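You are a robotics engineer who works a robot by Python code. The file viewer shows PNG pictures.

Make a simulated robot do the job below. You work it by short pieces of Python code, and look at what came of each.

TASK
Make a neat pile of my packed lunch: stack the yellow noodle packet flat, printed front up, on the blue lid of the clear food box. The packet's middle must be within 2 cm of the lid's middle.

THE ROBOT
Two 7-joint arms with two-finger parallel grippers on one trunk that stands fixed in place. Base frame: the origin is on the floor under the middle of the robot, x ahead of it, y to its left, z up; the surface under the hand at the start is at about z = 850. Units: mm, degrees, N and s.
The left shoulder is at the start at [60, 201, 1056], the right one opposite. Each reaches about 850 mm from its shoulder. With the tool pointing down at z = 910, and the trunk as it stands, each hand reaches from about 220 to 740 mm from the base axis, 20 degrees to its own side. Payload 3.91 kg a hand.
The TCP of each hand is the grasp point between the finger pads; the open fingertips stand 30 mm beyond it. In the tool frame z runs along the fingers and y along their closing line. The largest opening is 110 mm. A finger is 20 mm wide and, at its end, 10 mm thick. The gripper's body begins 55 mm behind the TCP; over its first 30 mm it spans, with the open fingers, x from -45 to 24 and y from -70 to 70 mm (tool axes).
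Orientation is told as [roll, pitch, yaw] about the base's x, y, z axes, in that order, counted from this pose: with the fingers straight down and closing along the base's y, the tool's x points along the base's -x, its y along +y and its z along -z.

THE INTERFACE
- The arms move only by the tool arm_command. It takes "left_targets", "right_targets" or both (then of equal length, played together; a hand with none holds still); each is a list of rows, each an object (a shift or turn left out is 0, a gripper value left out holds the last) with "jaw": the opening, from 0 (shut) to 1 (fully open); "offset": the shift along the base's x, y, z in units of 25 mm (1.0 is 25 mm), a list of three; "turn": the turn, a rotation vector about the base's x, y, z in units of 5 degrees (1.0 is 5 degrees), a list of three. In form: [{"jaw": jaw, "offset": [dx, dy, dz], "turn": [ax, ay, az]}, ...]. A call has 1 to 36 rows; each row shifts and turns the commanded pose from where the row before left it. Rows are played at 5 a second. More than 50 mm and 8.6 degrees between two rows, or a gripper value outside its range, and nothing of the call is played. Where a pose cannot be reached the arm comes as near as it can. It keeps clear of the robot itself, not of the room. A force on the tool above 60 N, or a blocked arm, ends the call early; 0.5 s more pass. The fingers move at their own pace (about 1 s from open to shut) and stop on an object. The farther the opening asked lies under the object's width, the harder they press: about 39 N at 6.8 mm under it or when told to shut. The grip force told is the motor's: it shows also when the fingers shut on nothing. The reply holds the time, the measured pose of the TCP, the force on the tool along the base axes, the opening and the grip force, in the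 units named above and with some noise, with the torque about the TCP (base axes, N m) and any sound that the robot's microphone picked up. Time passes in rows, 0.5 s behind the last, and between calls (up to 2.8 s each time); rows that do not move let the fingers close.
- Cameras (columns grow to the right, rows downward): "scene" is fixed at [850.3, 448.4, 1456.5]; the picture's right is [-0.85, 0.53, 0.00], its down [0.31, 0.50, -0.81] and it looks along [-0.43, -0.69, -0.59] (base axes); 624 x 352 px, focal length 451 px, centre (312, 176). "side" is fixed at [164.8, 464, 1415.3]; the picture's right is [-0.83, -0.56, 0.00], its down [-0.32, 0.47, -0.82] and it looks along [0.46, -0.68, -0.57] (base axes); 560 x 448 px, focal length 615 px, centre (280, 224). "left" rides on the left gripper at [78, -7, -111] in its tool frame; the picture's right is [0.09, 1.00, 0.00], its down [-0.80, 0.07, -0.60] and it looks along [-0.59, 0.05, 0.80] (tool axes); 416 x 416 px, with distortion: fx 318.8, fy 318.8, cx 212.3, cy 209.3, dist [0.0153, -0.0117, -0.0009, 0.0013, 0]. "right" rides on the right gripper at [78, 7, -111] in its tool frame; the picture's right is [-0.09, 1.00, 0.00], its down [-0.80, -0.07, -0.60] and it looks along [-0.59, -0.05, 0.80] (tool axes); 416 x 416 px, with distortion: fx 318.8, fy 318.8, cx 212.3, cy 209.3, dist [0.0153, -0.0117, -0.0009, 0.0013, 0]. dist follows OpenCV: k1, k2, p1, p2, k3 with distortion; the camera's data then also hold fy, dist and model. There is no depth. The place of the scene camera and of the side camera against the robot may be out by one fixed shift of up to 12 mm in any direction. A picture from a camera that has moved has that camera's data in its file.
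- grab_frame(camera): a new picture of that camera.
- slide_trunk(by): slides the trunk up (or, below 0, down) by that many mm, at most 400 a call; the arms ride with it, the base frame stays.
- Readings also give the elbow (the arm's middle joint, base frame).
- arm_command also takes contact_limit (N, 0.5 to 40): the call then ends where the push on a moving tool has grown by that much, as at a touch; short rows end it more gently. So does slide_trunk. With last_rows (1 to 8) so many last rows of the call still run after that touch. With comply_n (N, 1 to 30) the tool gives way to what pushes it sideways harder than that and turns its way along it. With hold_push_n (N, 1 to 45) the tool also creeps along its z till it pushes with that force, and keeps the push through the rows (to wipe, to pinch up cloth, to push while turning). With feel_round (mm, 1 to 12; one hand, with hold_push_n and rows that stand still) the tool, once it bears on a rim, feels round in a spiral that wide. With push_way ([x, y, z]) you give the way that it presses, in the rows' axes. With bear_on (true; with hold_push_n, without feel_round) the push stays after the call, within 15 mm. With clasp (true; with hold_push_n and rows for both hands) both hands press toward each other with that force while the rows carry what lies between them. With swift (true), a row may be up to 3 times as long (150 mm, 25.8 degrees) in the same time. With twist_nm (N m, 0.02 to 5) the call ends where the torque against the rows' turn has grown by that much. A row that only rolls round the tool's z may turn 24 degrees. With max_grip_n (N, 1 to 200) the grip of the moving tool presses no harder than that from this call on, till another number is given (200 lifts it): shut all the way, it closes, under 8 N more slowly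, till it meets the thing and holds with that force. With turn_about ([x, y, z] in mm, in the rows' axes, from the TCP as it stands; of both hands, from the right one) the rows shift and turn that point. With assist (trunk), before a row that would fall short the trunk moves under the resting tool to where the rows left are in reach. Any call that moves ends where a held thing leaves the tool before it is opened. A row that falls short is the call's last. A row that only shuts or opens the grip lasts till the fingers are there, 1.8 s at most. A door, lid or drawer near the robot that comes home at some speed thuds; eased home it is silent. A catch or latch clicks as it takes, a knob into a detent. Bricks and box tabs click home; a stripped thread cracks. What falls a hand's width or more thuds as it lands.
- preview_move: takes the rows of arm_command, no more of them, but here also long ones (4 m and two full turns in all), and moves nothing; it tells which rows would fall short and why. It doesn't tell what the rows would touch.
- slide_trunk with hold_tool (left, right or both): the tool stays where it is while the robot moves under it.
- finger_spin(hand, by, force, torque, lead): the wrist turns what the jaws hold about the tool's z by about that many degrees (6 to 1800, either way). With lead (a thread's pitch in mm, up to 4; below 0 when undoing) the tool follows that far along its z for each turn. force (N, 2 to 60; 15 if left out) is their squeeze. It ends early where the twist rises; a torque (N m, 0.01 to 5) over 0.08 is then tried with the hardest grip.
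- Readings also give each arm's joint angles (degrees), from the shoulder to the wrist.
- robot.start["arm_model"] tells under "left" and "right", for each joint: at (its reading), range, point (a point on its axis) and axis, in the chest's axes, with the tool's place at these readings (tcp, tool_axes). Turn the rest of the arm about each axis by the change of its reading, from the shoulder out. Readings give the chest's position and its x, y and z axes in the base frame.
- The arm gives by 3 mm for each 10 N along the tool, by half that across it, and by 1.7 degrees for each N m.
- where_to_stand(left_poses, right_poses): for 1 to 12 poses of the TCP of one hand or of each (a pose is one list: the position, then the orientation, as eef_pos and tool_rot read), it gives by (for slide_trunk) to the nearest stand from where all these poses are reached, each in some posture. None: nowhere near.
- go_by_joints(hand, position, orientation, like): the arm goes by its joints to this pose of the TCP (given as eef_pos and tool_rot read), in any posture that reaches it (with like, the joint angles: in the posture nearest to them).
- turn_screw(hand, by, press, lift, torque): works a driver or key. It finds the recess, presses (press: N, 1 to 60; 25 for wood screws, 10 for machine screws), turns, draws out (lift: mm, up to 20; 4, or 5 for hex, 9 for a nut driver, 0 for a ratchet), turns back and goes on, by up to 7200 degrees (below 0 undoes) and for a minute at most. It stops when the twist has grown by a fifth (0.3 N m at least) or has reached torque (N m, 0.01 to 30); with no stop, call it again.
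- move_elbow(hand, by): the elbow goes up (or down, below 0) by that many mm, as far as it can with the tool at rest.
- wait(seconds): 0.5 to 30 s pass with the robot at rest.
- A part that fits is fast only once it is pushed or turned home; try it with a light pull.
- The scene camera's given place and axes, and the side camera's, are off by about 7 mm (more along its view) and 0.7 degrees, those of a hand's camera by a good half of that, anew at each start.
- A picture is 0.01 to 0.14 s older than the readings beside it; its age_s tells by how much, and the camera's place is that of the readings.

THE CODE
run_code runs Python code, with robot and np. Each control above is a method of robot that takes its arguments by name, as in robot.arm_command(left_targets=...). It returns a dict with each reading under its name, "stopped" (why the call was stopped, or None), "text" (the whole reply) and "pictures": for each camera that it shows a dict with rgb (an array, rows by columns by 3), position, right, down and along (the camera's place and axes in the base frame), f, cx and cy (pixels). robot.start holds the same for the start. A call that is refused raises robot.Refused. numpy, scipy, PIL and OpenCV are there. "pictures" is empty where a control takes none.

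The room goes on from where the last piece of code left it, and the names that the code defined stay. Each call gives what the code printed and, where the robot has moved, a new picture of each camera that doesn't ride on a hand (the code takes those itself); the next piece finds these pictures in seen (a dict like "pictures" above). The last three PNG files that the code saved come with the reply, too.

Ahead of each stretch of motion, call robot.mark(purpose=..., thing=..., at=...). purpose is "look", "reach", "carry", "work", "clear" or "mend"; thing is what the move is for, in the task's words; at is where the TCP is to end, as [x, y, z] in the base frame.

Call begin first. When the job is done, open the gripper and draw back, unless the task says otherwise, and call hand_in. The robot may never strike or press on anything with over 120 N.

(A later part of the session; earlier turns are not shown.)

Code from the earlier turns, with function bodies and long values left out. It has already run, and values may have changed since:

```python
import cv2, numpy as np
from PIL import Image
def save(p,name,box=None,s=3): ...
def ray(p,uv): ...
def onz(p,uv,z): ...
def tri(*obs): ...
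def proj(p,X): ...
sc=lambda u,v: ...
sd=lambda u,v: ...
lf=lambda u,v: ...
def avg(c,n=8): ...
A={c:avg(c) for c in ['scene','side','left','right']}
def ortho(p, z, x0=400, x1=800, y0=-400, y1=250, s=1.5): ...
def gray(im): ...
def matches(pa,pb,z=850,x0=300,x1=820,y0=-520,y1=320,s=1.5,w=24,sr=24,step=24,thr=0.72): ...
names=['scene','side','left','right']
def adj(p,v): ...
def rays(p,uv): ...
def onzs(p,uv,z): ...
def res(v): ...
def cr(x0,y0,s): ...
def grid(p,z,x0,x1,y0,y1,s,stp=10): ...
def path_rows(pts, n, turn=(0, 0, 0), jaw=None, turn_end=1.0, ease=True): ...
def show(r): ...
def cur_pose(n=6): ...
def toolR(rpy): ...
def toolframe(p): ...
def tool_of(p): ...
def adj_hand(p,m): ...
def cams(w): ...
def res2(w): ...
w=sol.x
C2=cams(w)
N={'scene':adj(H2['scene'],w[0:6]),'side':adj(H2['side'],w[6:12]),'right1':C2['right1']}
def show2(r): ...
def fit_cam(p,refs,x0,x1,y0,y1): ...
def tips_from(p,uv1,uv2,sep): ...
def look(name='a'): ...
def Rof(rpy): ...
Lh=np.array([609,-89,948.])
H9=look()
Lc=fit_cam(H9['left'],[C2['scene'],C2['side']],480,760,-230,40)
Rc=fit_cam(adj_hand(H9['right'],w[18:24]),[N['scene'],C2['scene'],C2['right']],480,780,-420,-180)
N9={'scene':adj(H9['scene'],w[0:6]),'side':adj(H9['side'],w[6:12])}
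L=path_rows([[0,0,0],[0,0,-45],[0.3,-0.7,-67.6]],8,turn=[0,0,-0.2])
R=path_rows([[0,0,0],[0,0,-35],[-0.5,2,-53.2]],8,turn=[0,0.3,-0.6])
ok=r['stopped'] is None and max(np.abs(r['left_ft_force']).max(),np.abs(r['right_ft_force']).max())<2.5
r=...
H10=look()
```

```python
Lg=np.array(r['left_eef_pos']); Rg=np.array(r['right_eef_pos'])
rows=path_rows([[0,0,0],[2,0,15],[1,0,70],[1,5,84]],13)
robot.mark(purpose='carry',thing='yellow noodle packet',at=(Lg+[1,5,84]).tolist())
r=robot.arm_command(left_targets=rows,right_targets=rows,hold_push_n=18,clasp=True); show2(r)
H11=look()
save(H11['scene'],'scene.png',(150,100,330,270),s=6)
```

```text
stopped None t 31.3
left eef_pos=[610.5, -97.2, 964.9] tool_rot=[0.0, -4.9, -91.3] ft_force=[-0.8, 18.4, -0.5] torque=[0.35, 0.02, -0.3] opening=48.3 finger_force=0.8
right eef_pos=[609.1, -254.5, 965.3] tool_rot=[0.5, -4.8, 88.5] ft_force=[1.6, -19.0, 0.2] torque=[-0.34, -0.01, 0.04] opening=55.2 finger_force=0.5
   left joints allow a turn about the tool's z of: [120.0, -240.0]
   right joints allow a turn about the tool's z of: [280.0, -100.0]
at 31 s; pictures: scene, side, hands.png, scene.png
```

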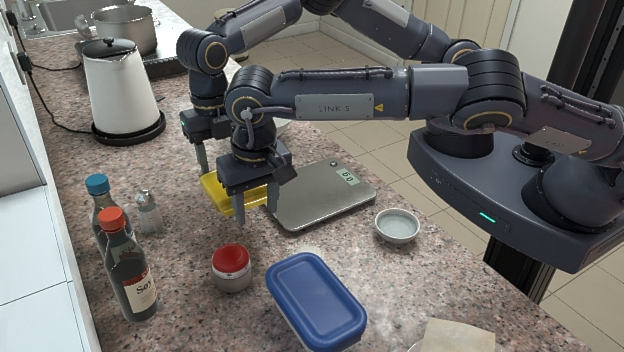

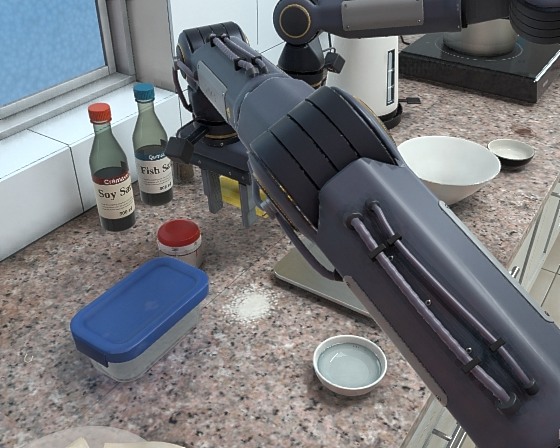

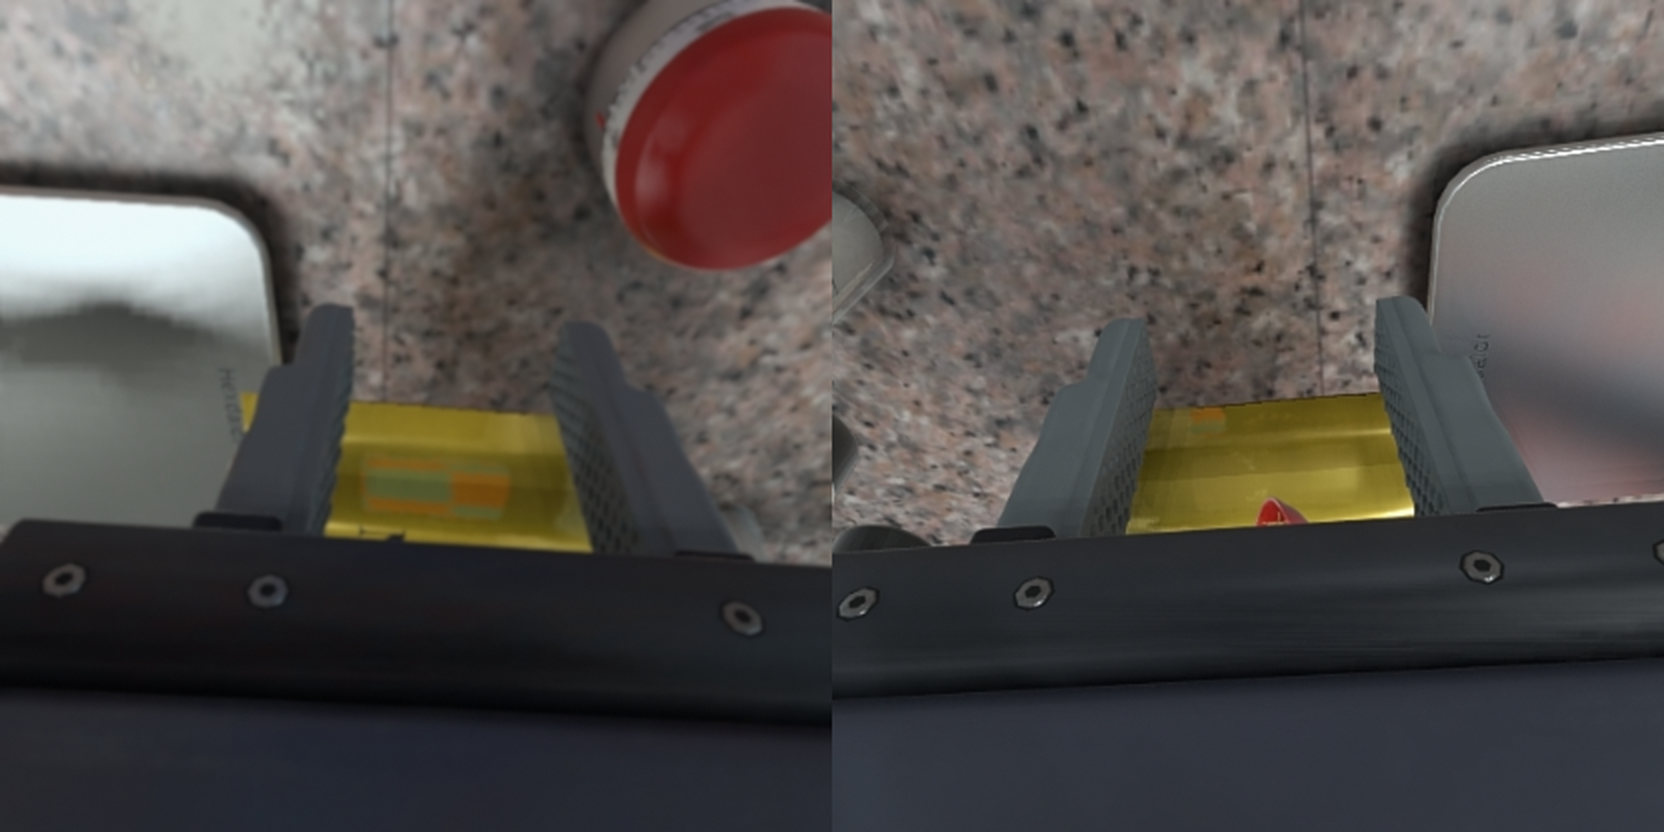

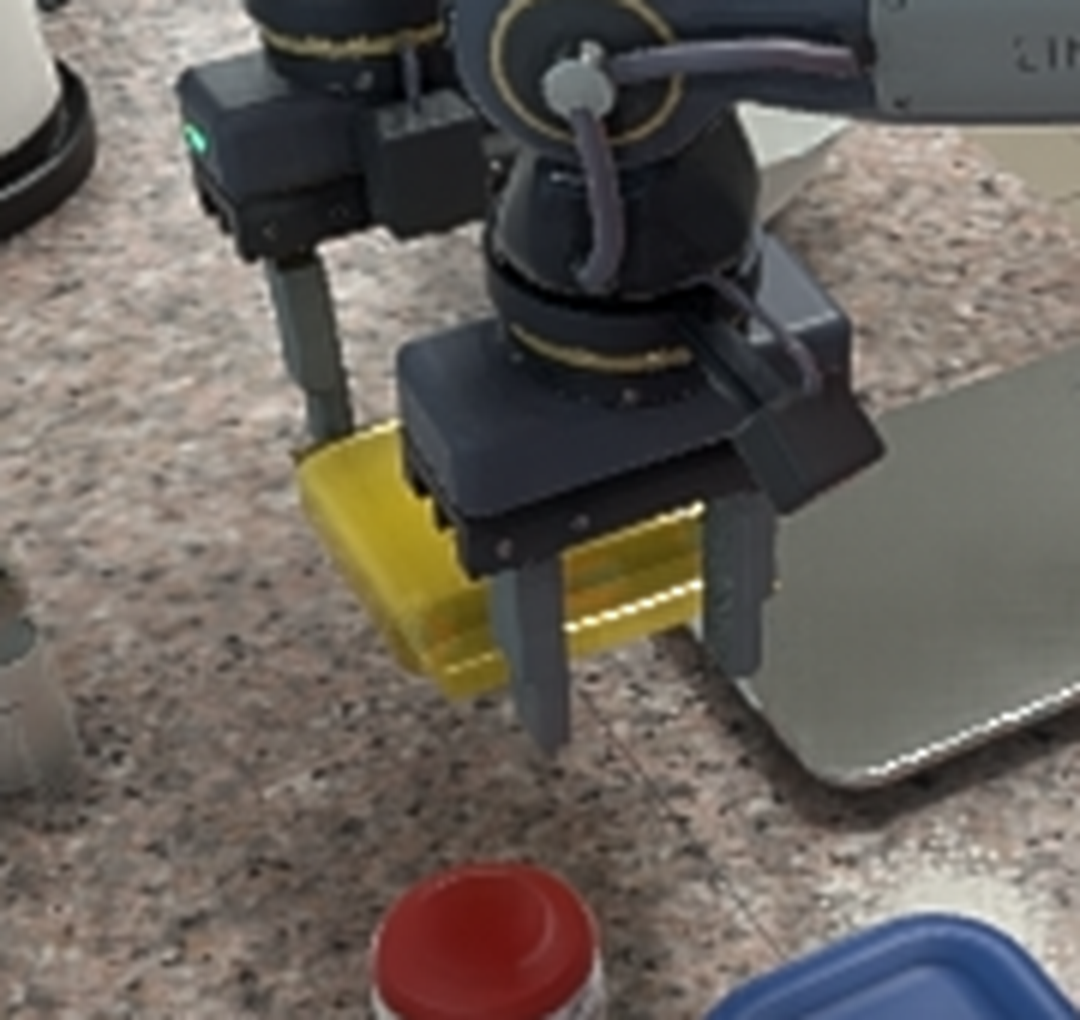

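```python
d=np.array([0.5,259,-8])
rows=path_rows([[0,0,0],[0,90,3],[0.5,245,5],d],35)+[{'offset':[0,0,0]}]
print(robot.preview_move(left_targets=rows,right_targets=rows)['text'])
robot.mark(purpose='carry',thing='yellow noodle packet',at=(np.array(r['left_eef_pos'])+d).tolist())
r=robot.arm_command(left_targets=rows,right_targets=rows,hold_push_n=18,clasp=True); show2(r)
H12=look()
save(H12['scene'],'scene.png',(220,182,420,352),s=5)
save(H12['side'],'side.png',(30,200,250,400),s=5)
```

```text
every row is in reach
stopped None t 38.7
left eef_pos=[611.1, 164.6, 959.0] tool_rot=[0.0, -5.2, -90.9] ft_force=[0.9, 19.2, -0.2] torque=[0.35, -0.03, -0.16] opening=48.6 finger_force=0.0
right eef_pos=[610.2, 6.4, 957.8] tool_rot=[0.7, -4.7, 88.9] ft_force=[-0.4, -17.3, 0.1] torque=[-0.33, 0.08, 0.25] opening=55.2 finger_force=0.5
   left joints allow a turn about the tool's z of: [110.0, -280.0]
   right joints allow a turn about the tool's z of: [240.0, -120.0]
at 39 s; pictures: scene, side, hands.png, scene.png, side.png
```

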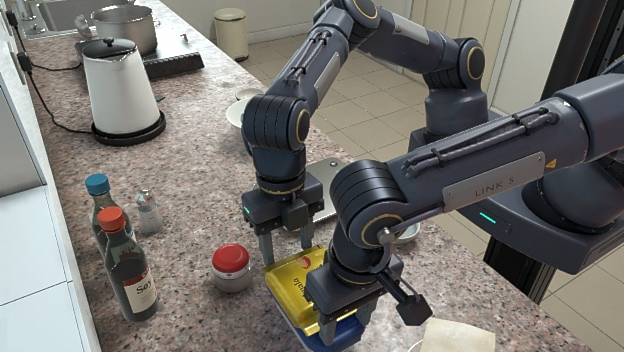

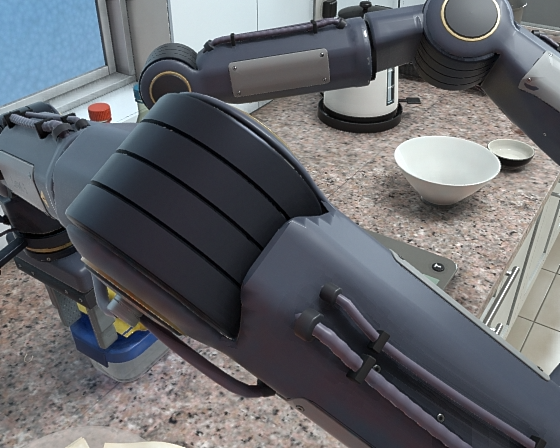

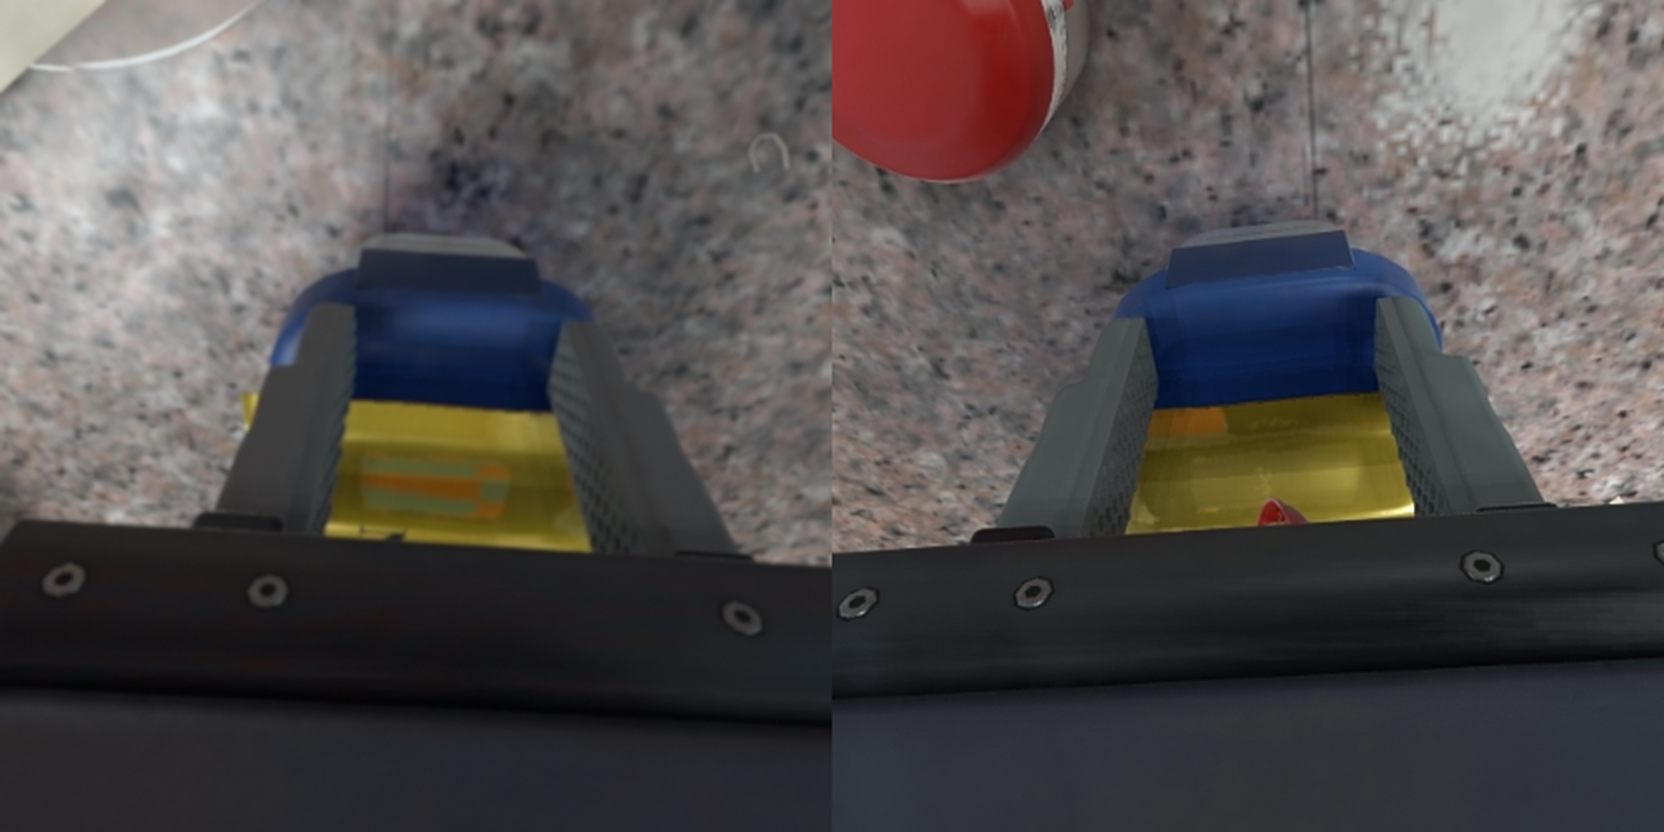

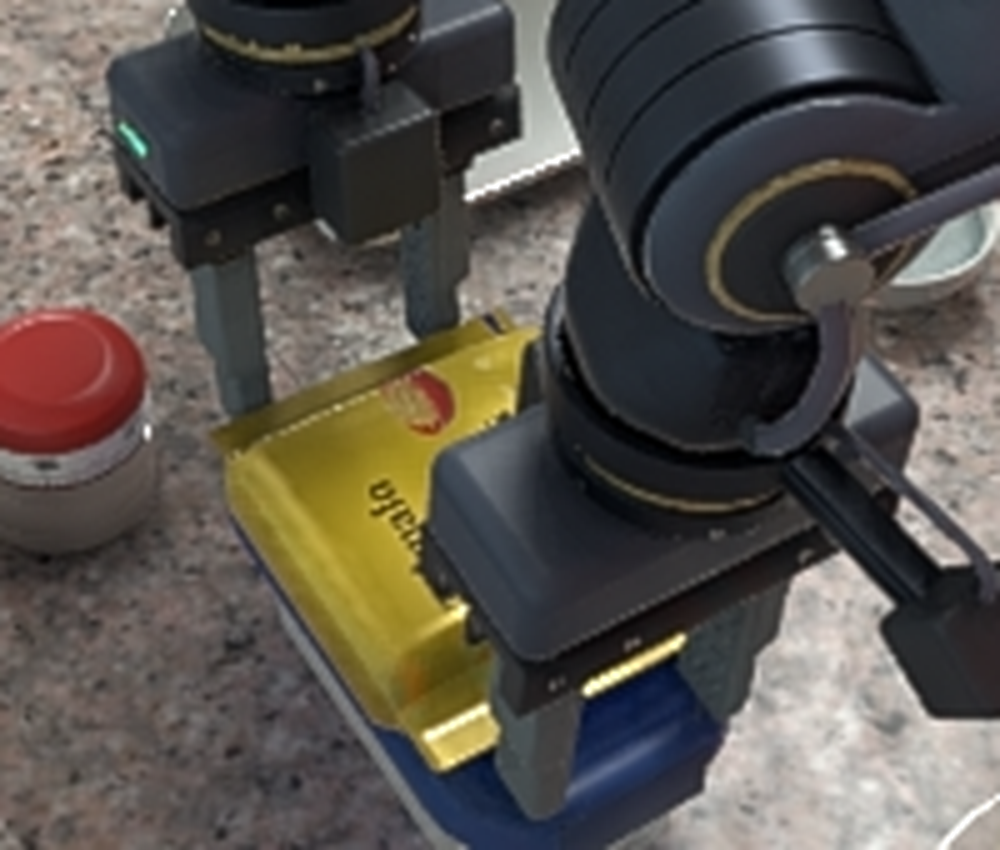

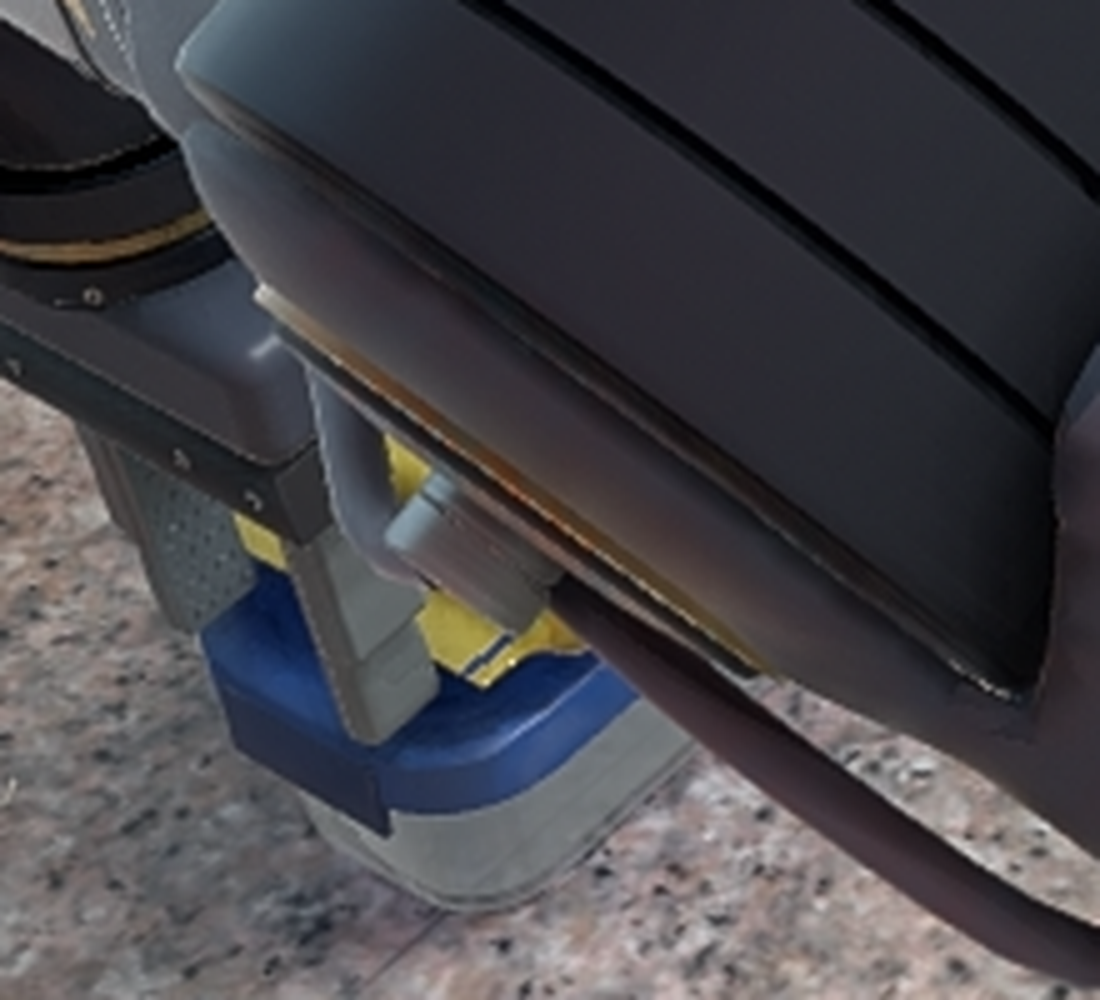

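```python
N12={'scene':adj(H12['scene'],w[0:6]),'side':adj(H12['side'],w[6:12])}
s5=cr(220,182,5)
print(onz(N12['scene'],s5(208,433),939.3),onz(N12['scene'],s5(500,305),939.3),onz(N12['scene'],s5(437,772),939.3),onz(N12['side'],cr(30,200,5)(484,690),939.3))
rows=path_rows([[0,0,0],[0,-0.7,-11.3]],5)+[{'offset':[0,0,0]}]*3
robot.mark(purpose='carry',thing='yellow noodle packet',at=(np.array(r['left_eef_pos'])+[0,-0.7,-11.3]).tolist())
r=robot.arm_command(left_targets=rows,right_targets=rows,hold_push_n=16,clasp=True); show2(r)
H13=look()
save(H13['scene'],'scene.png',(220,182,420,352),s=5)
save(H13['side'],'side.png',(30,200,250,400),s=5)
```

```text
[662.86498504  21.99389709 939.3       ] [559.11567297  22.16729188 939.3       ] [664.86347628 155.98329955 939.3       ] [559.33244405 158.31825333 939.3       ]
stopped None t 40.5
left eef_pos=[611.4, 164.1, 947.8] tool_rot=[0.2, -5.2, -90.9] ft_force=[1.2, 16.1, 3.6] torque=[0.34, -0.03, -0.1] opening=48.5 finger_force=0.1
right eef_pos=[611.2, 5.7, 947.6] tool_rot=[0.5, -5.0, 88.9] ft_force=[-1.7, -16.0, 4.2] torque=[-0.24, -0.01, 0.32] opening=55.2 finger_force=0.2
   left joints allow a turn about the tool's z of: [110.0, -280.0]
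   right joints allow a turn about the tool's z of: [240.0, -120.0]
at 41 s; pictures: scene, side, hands.png, scene.png, side.png
```

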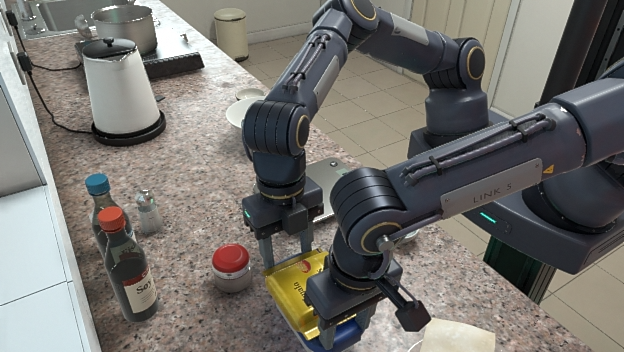

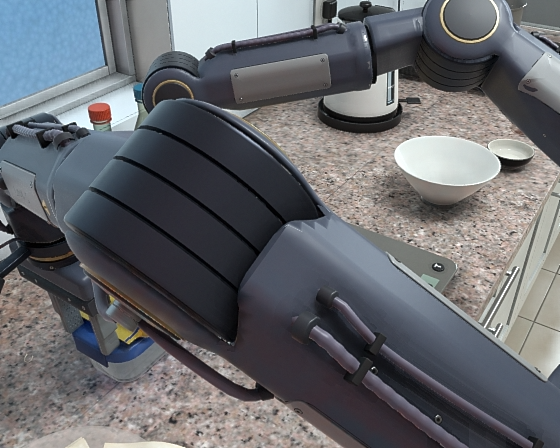

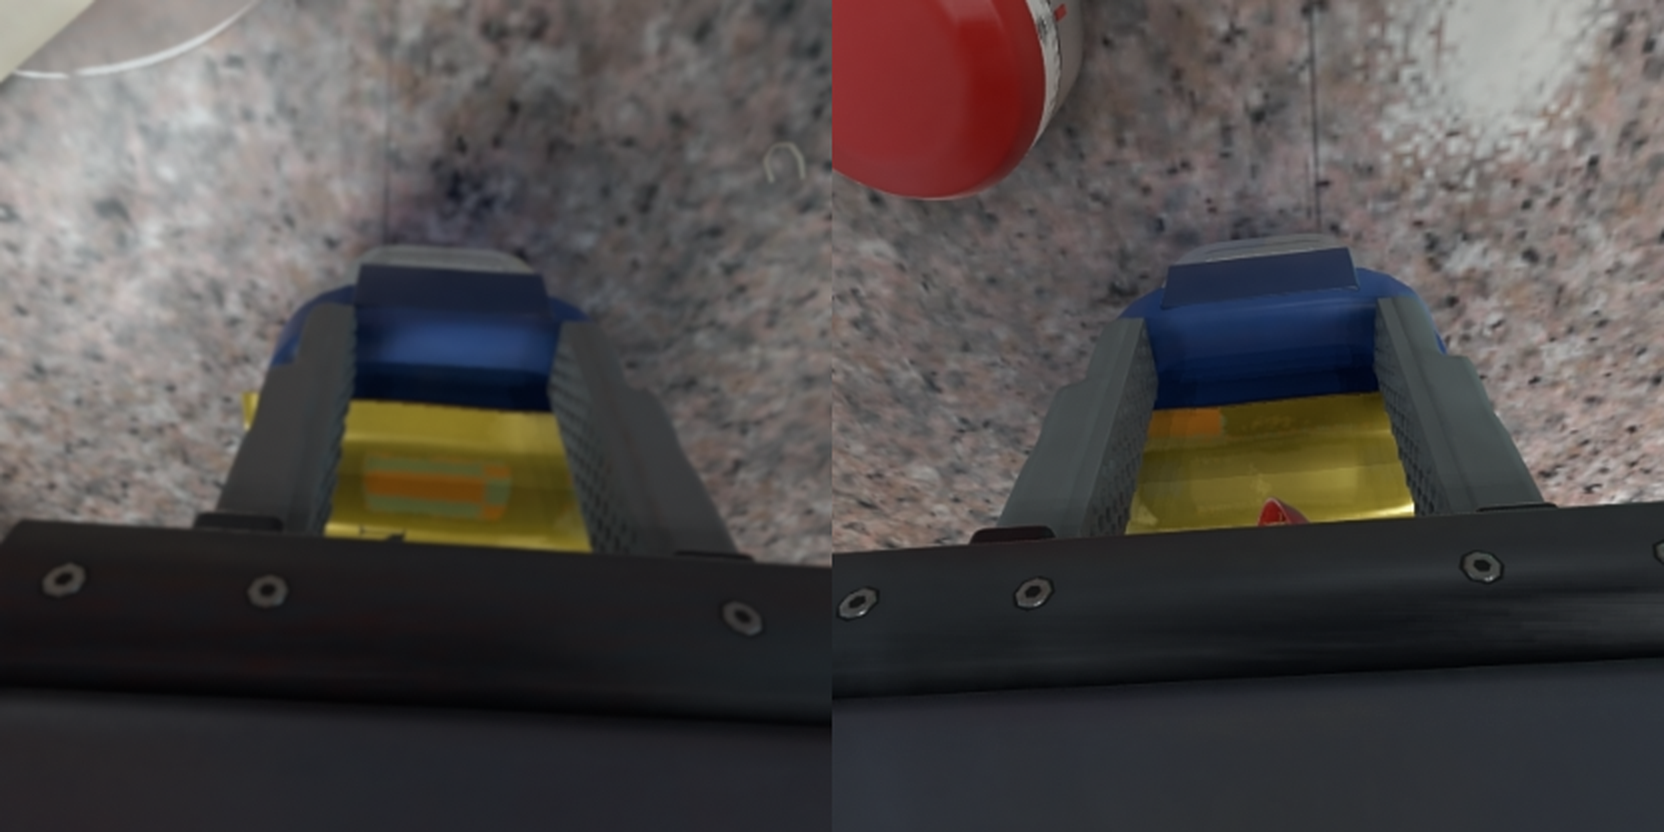

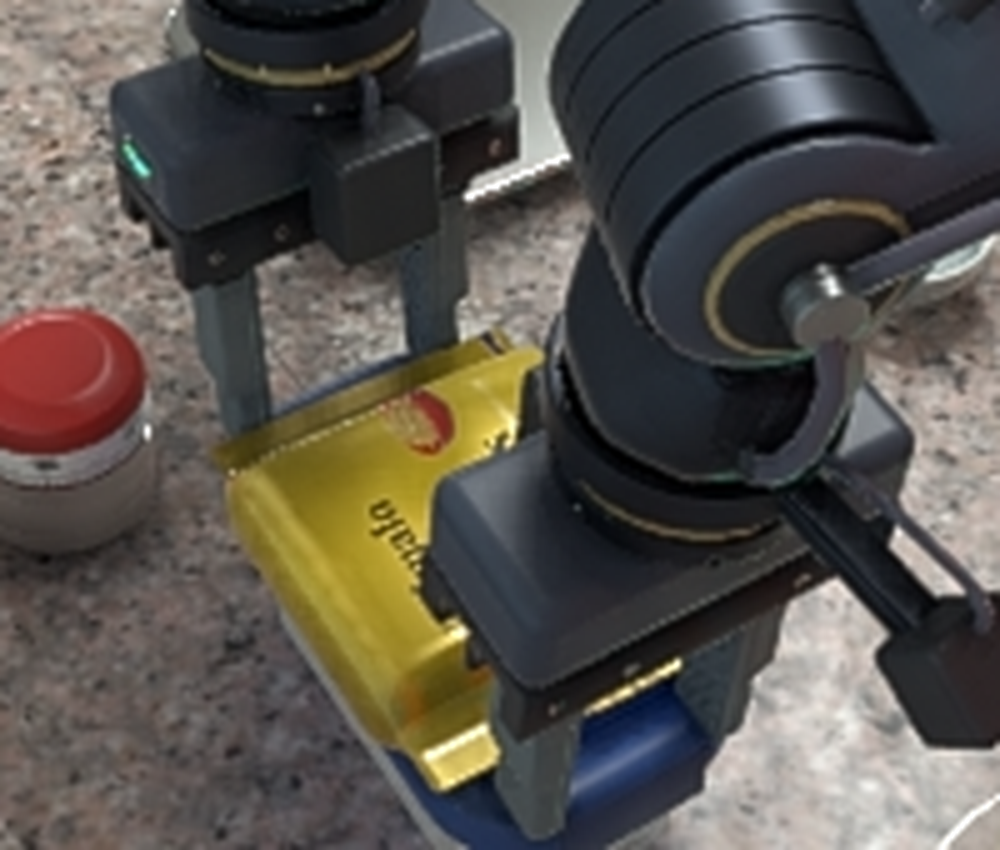

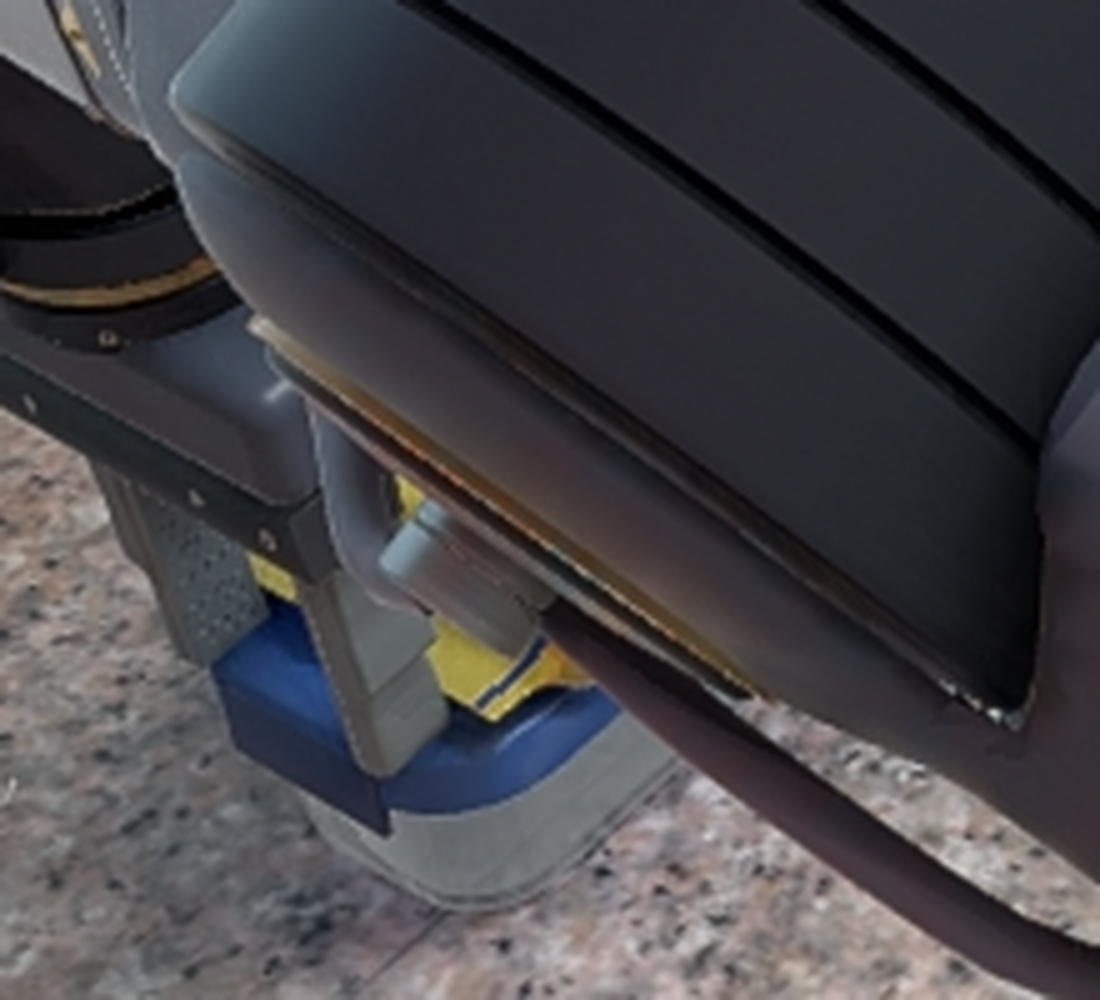

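```python
def away(s):
    first=[{'offset':[0,s*3/25,0.7/25]},{'offset':[0,s*5/25,0.8/25]},{'offset':[0,s*8/25,2/25]}]
    rest=path_rows([[0,0,0],[0,s*25,20],[-20,s*55,80],[-70,s*85,115]],8,ease=False)
    for i,x in enumerate(rest):
        if i>=2: x['jaw']=1.0
    return first+rest
L=away(1);R=away(-1)
print(robot.preview_move(left_targets=L,right_targets=R)['text'])
robot.mark(purpose='clear',thing='yellow noodle packet',at=[541,265,1066])
r=robot.arm_command(left_targets=L,right_targets=R); show2(r)
F={c:avg(c) for c in names}
NF={'scene':adj(F['scene'],w[0:6]),'side':adj(F['side'],w[6:12])}
save(F['scene'],'scene.png',(220,202,400,352),s=6)
Image.fromarray(np.hstack([F['left']['rgb'],F['right']['rgb']]).astype(np.uint8)).resize((1664,832),Image.LANCZOS).save('hands.png')
Image.fromarray(np.hstack([grid(NF[c],928,530,690,-20,200,4) for c in NF])).save('o.png')
```

```text
every row is in reach
stopped None t 43.9
left eef_pos=[539.0, 257.0, 1064.2] tool_rot=[0.1, -6.4, -91.0] ft_force=[0.5, 0.2, 0.1] torque=[0.0, -0.02, -0.03] opening=109.9 finger_force=0.0
right eef_pos=[539.8, -86.4, 1064.6] tool_rot=[0.4, -6.1, 88.8] ft_force=[0.4, -0.4, -0.2] torque=[0.01, 0.02, 0.01] opening=110.3 finger_force=0.1
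   left joints allow a turn about the tool's z of: [100.0, -300.0]
   right joints allow a turn about the tool's z of: [280.0, -130.0]
at 44 s; pictures: scene, side, scene.png, hands.png, o.png
```

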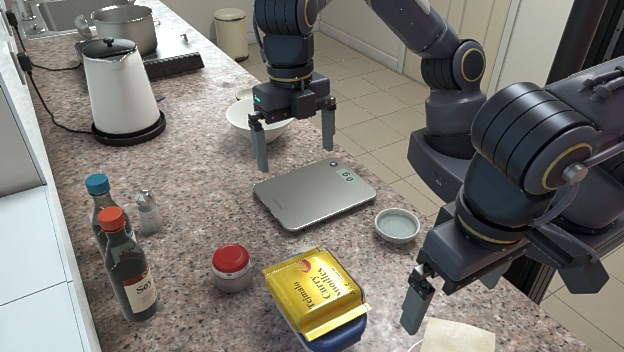

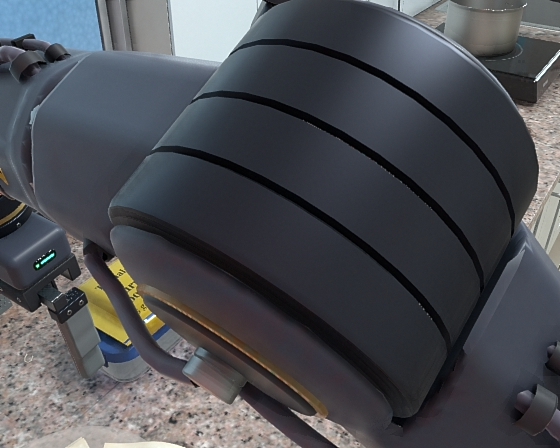

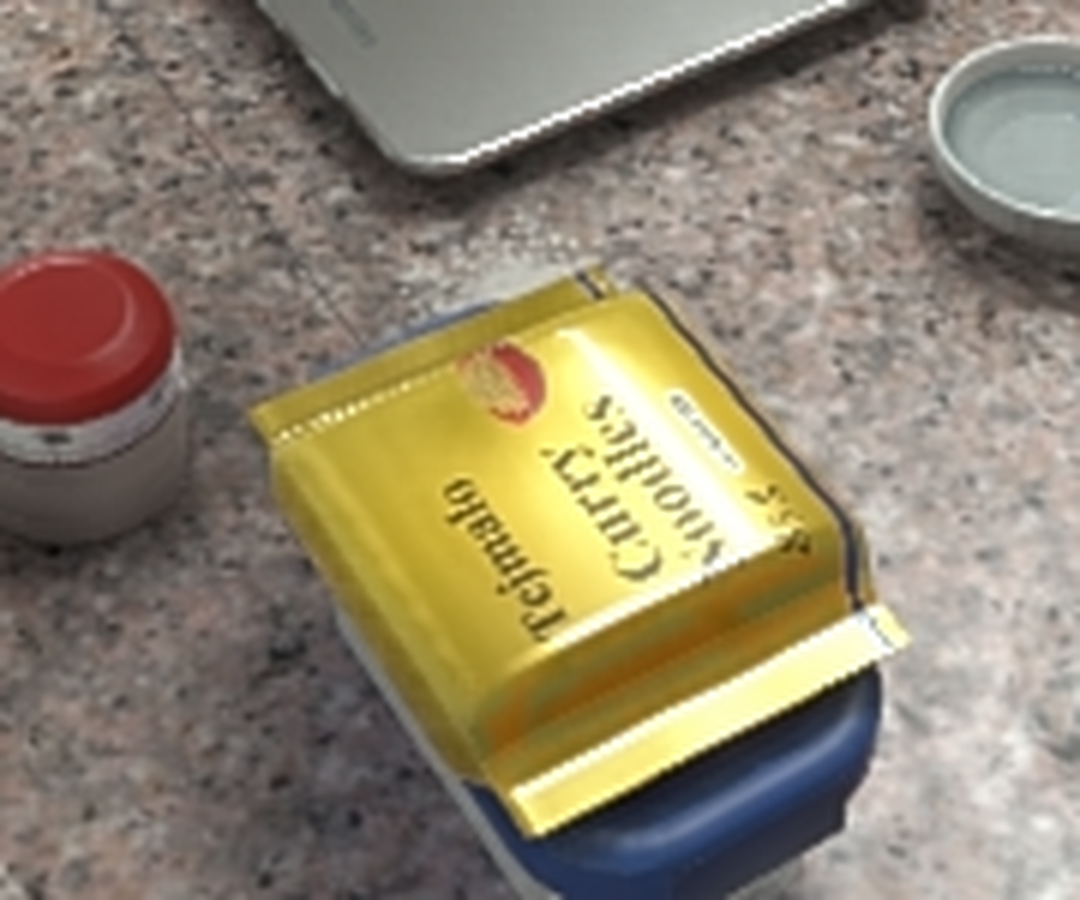

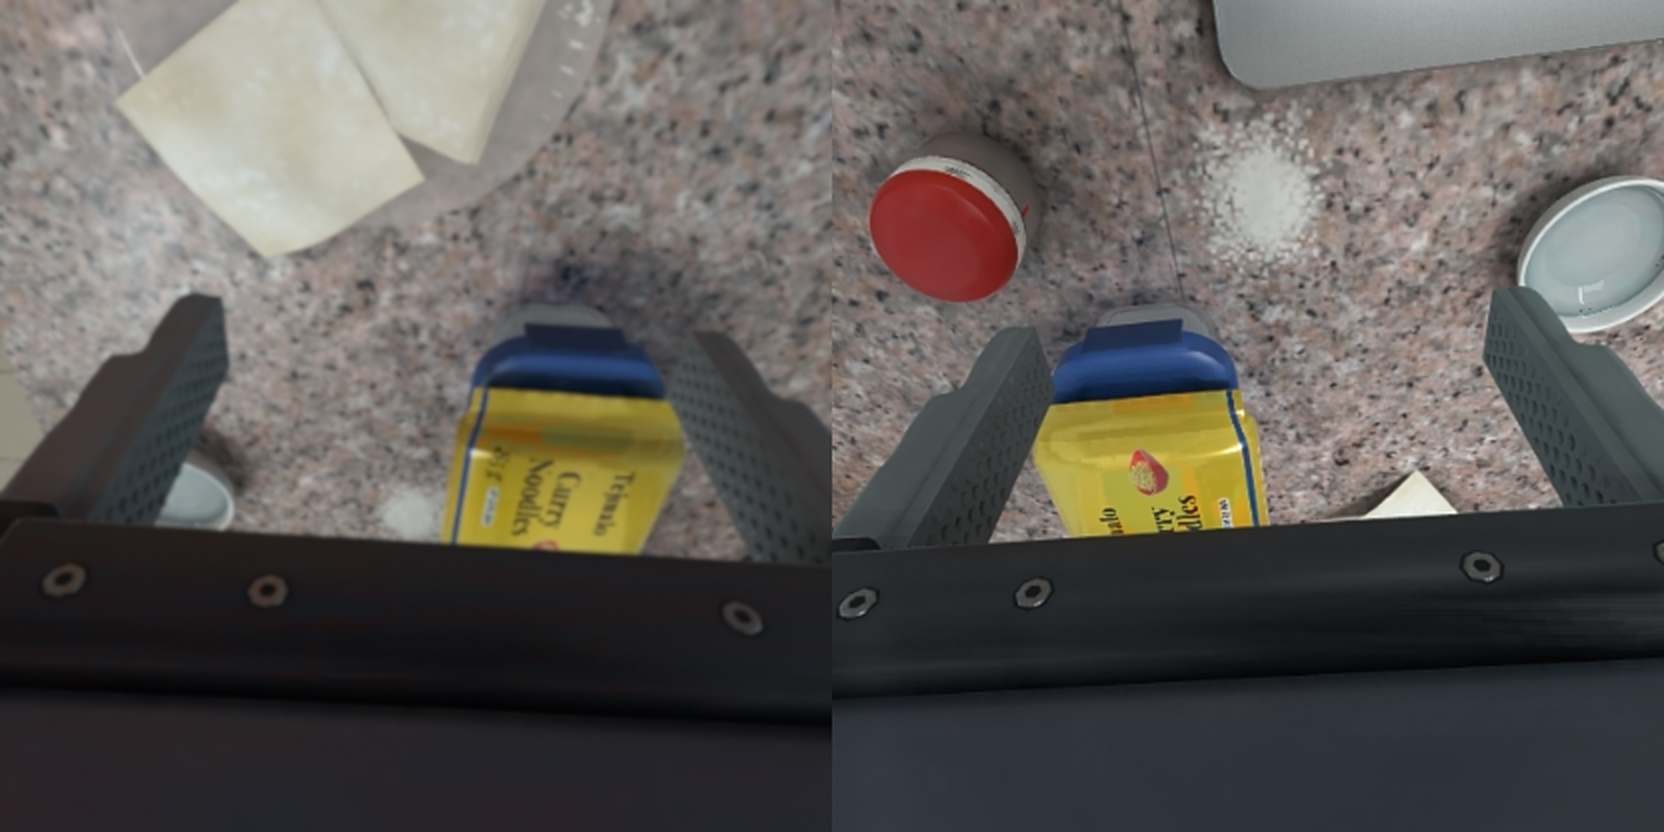

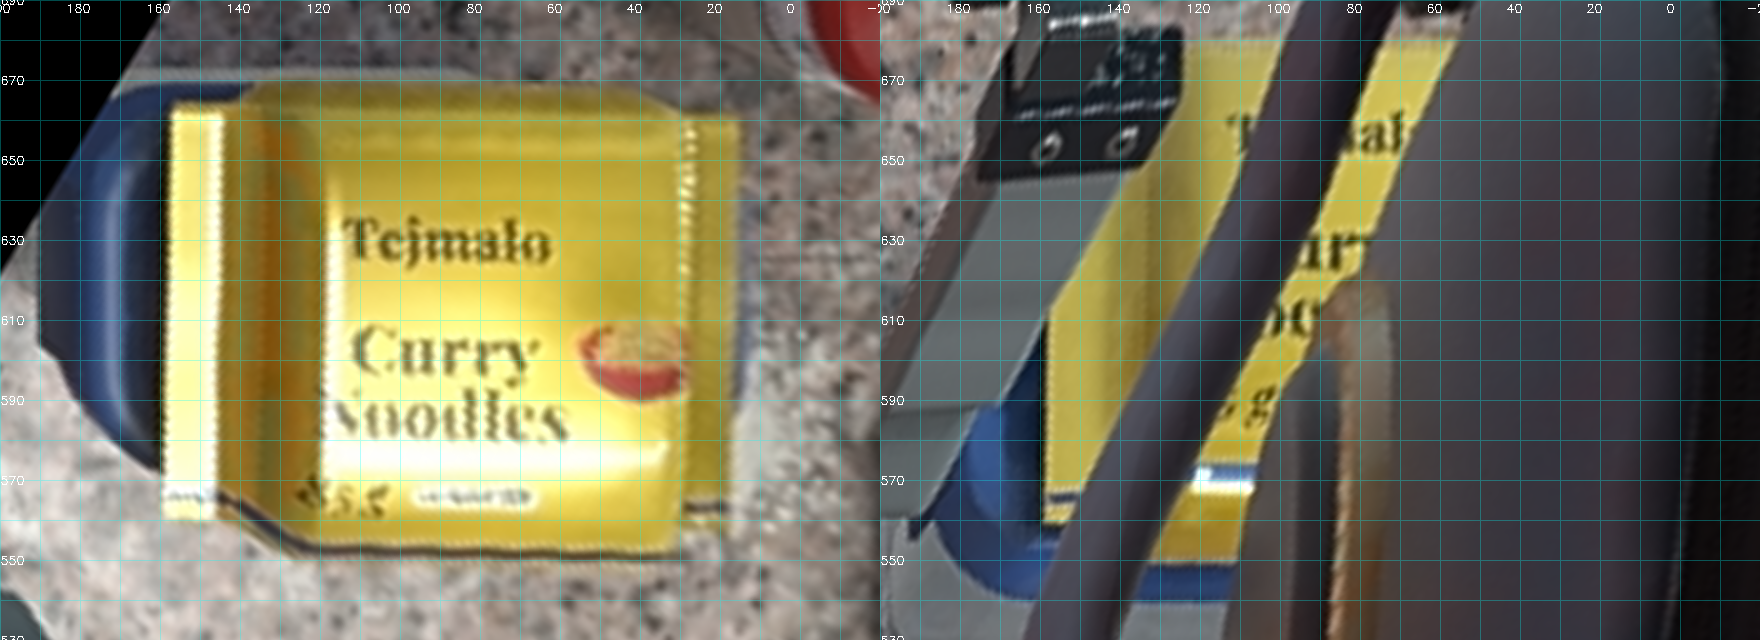

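```python
a=A['scene']['rgb']; b=F['scene']['rgb']
dd=np.clip(np.abs(a-b*a.mean()/b.mean())*3,0,255)
Image.fromarray(np.vstack([np.hstack([a,b]),np.hstack([dd,(a+b)/2])]).astype(np.uint8)).resize((1872,1056),Image.LANCZOS).save('o.png')
s6=cr(220,202,6)
cs=np.array([onz(NF['scene'],s6(*p),928.5) for p in[(246,410),(603,265),(913,638),(535,840)]]); print(cs.round(1),cs.mean(0).round(1))
```

```text
[[661.3  15.6 928.5]
 [556.2  19.6 928.5]
 [560.2 159.1 928.5]
 [663.4 158.  928.5]] [610.3  88.1 928.5]
at 44 s; pictures: o.png
```

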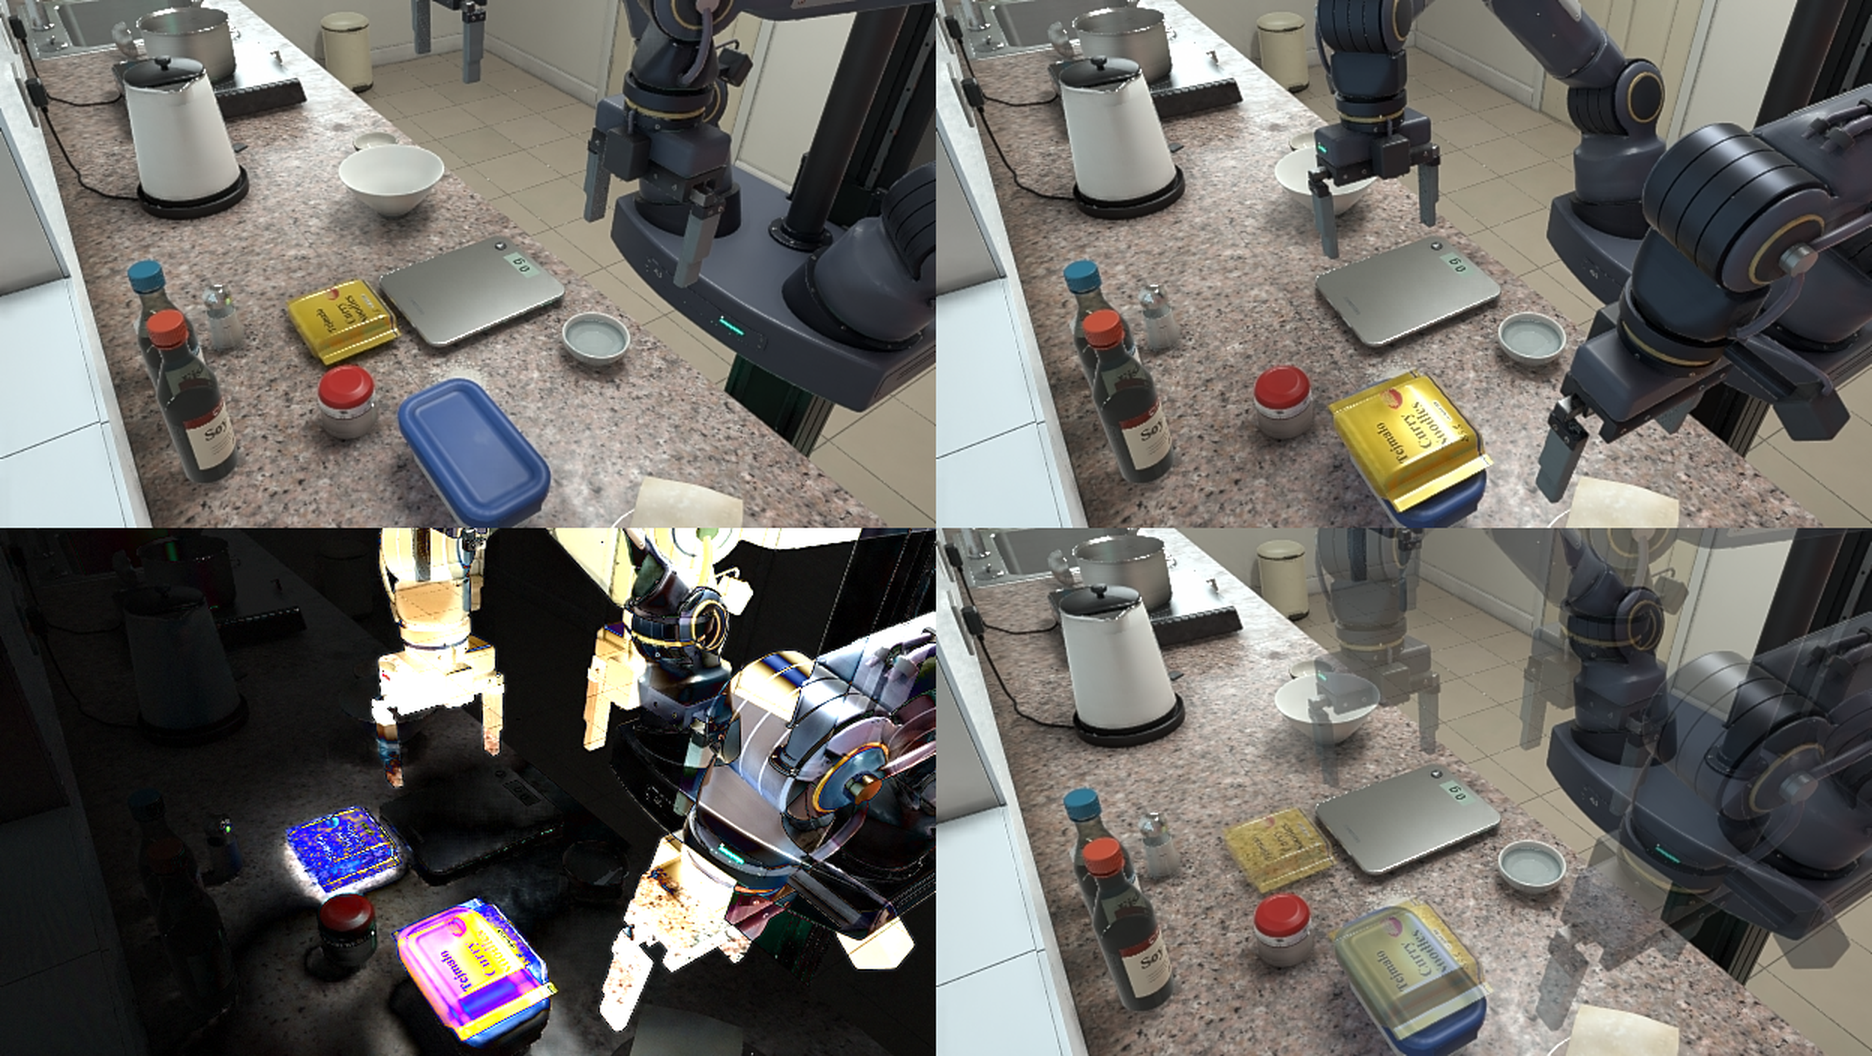

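Request:
hand_in()

```text
Handed in.
```

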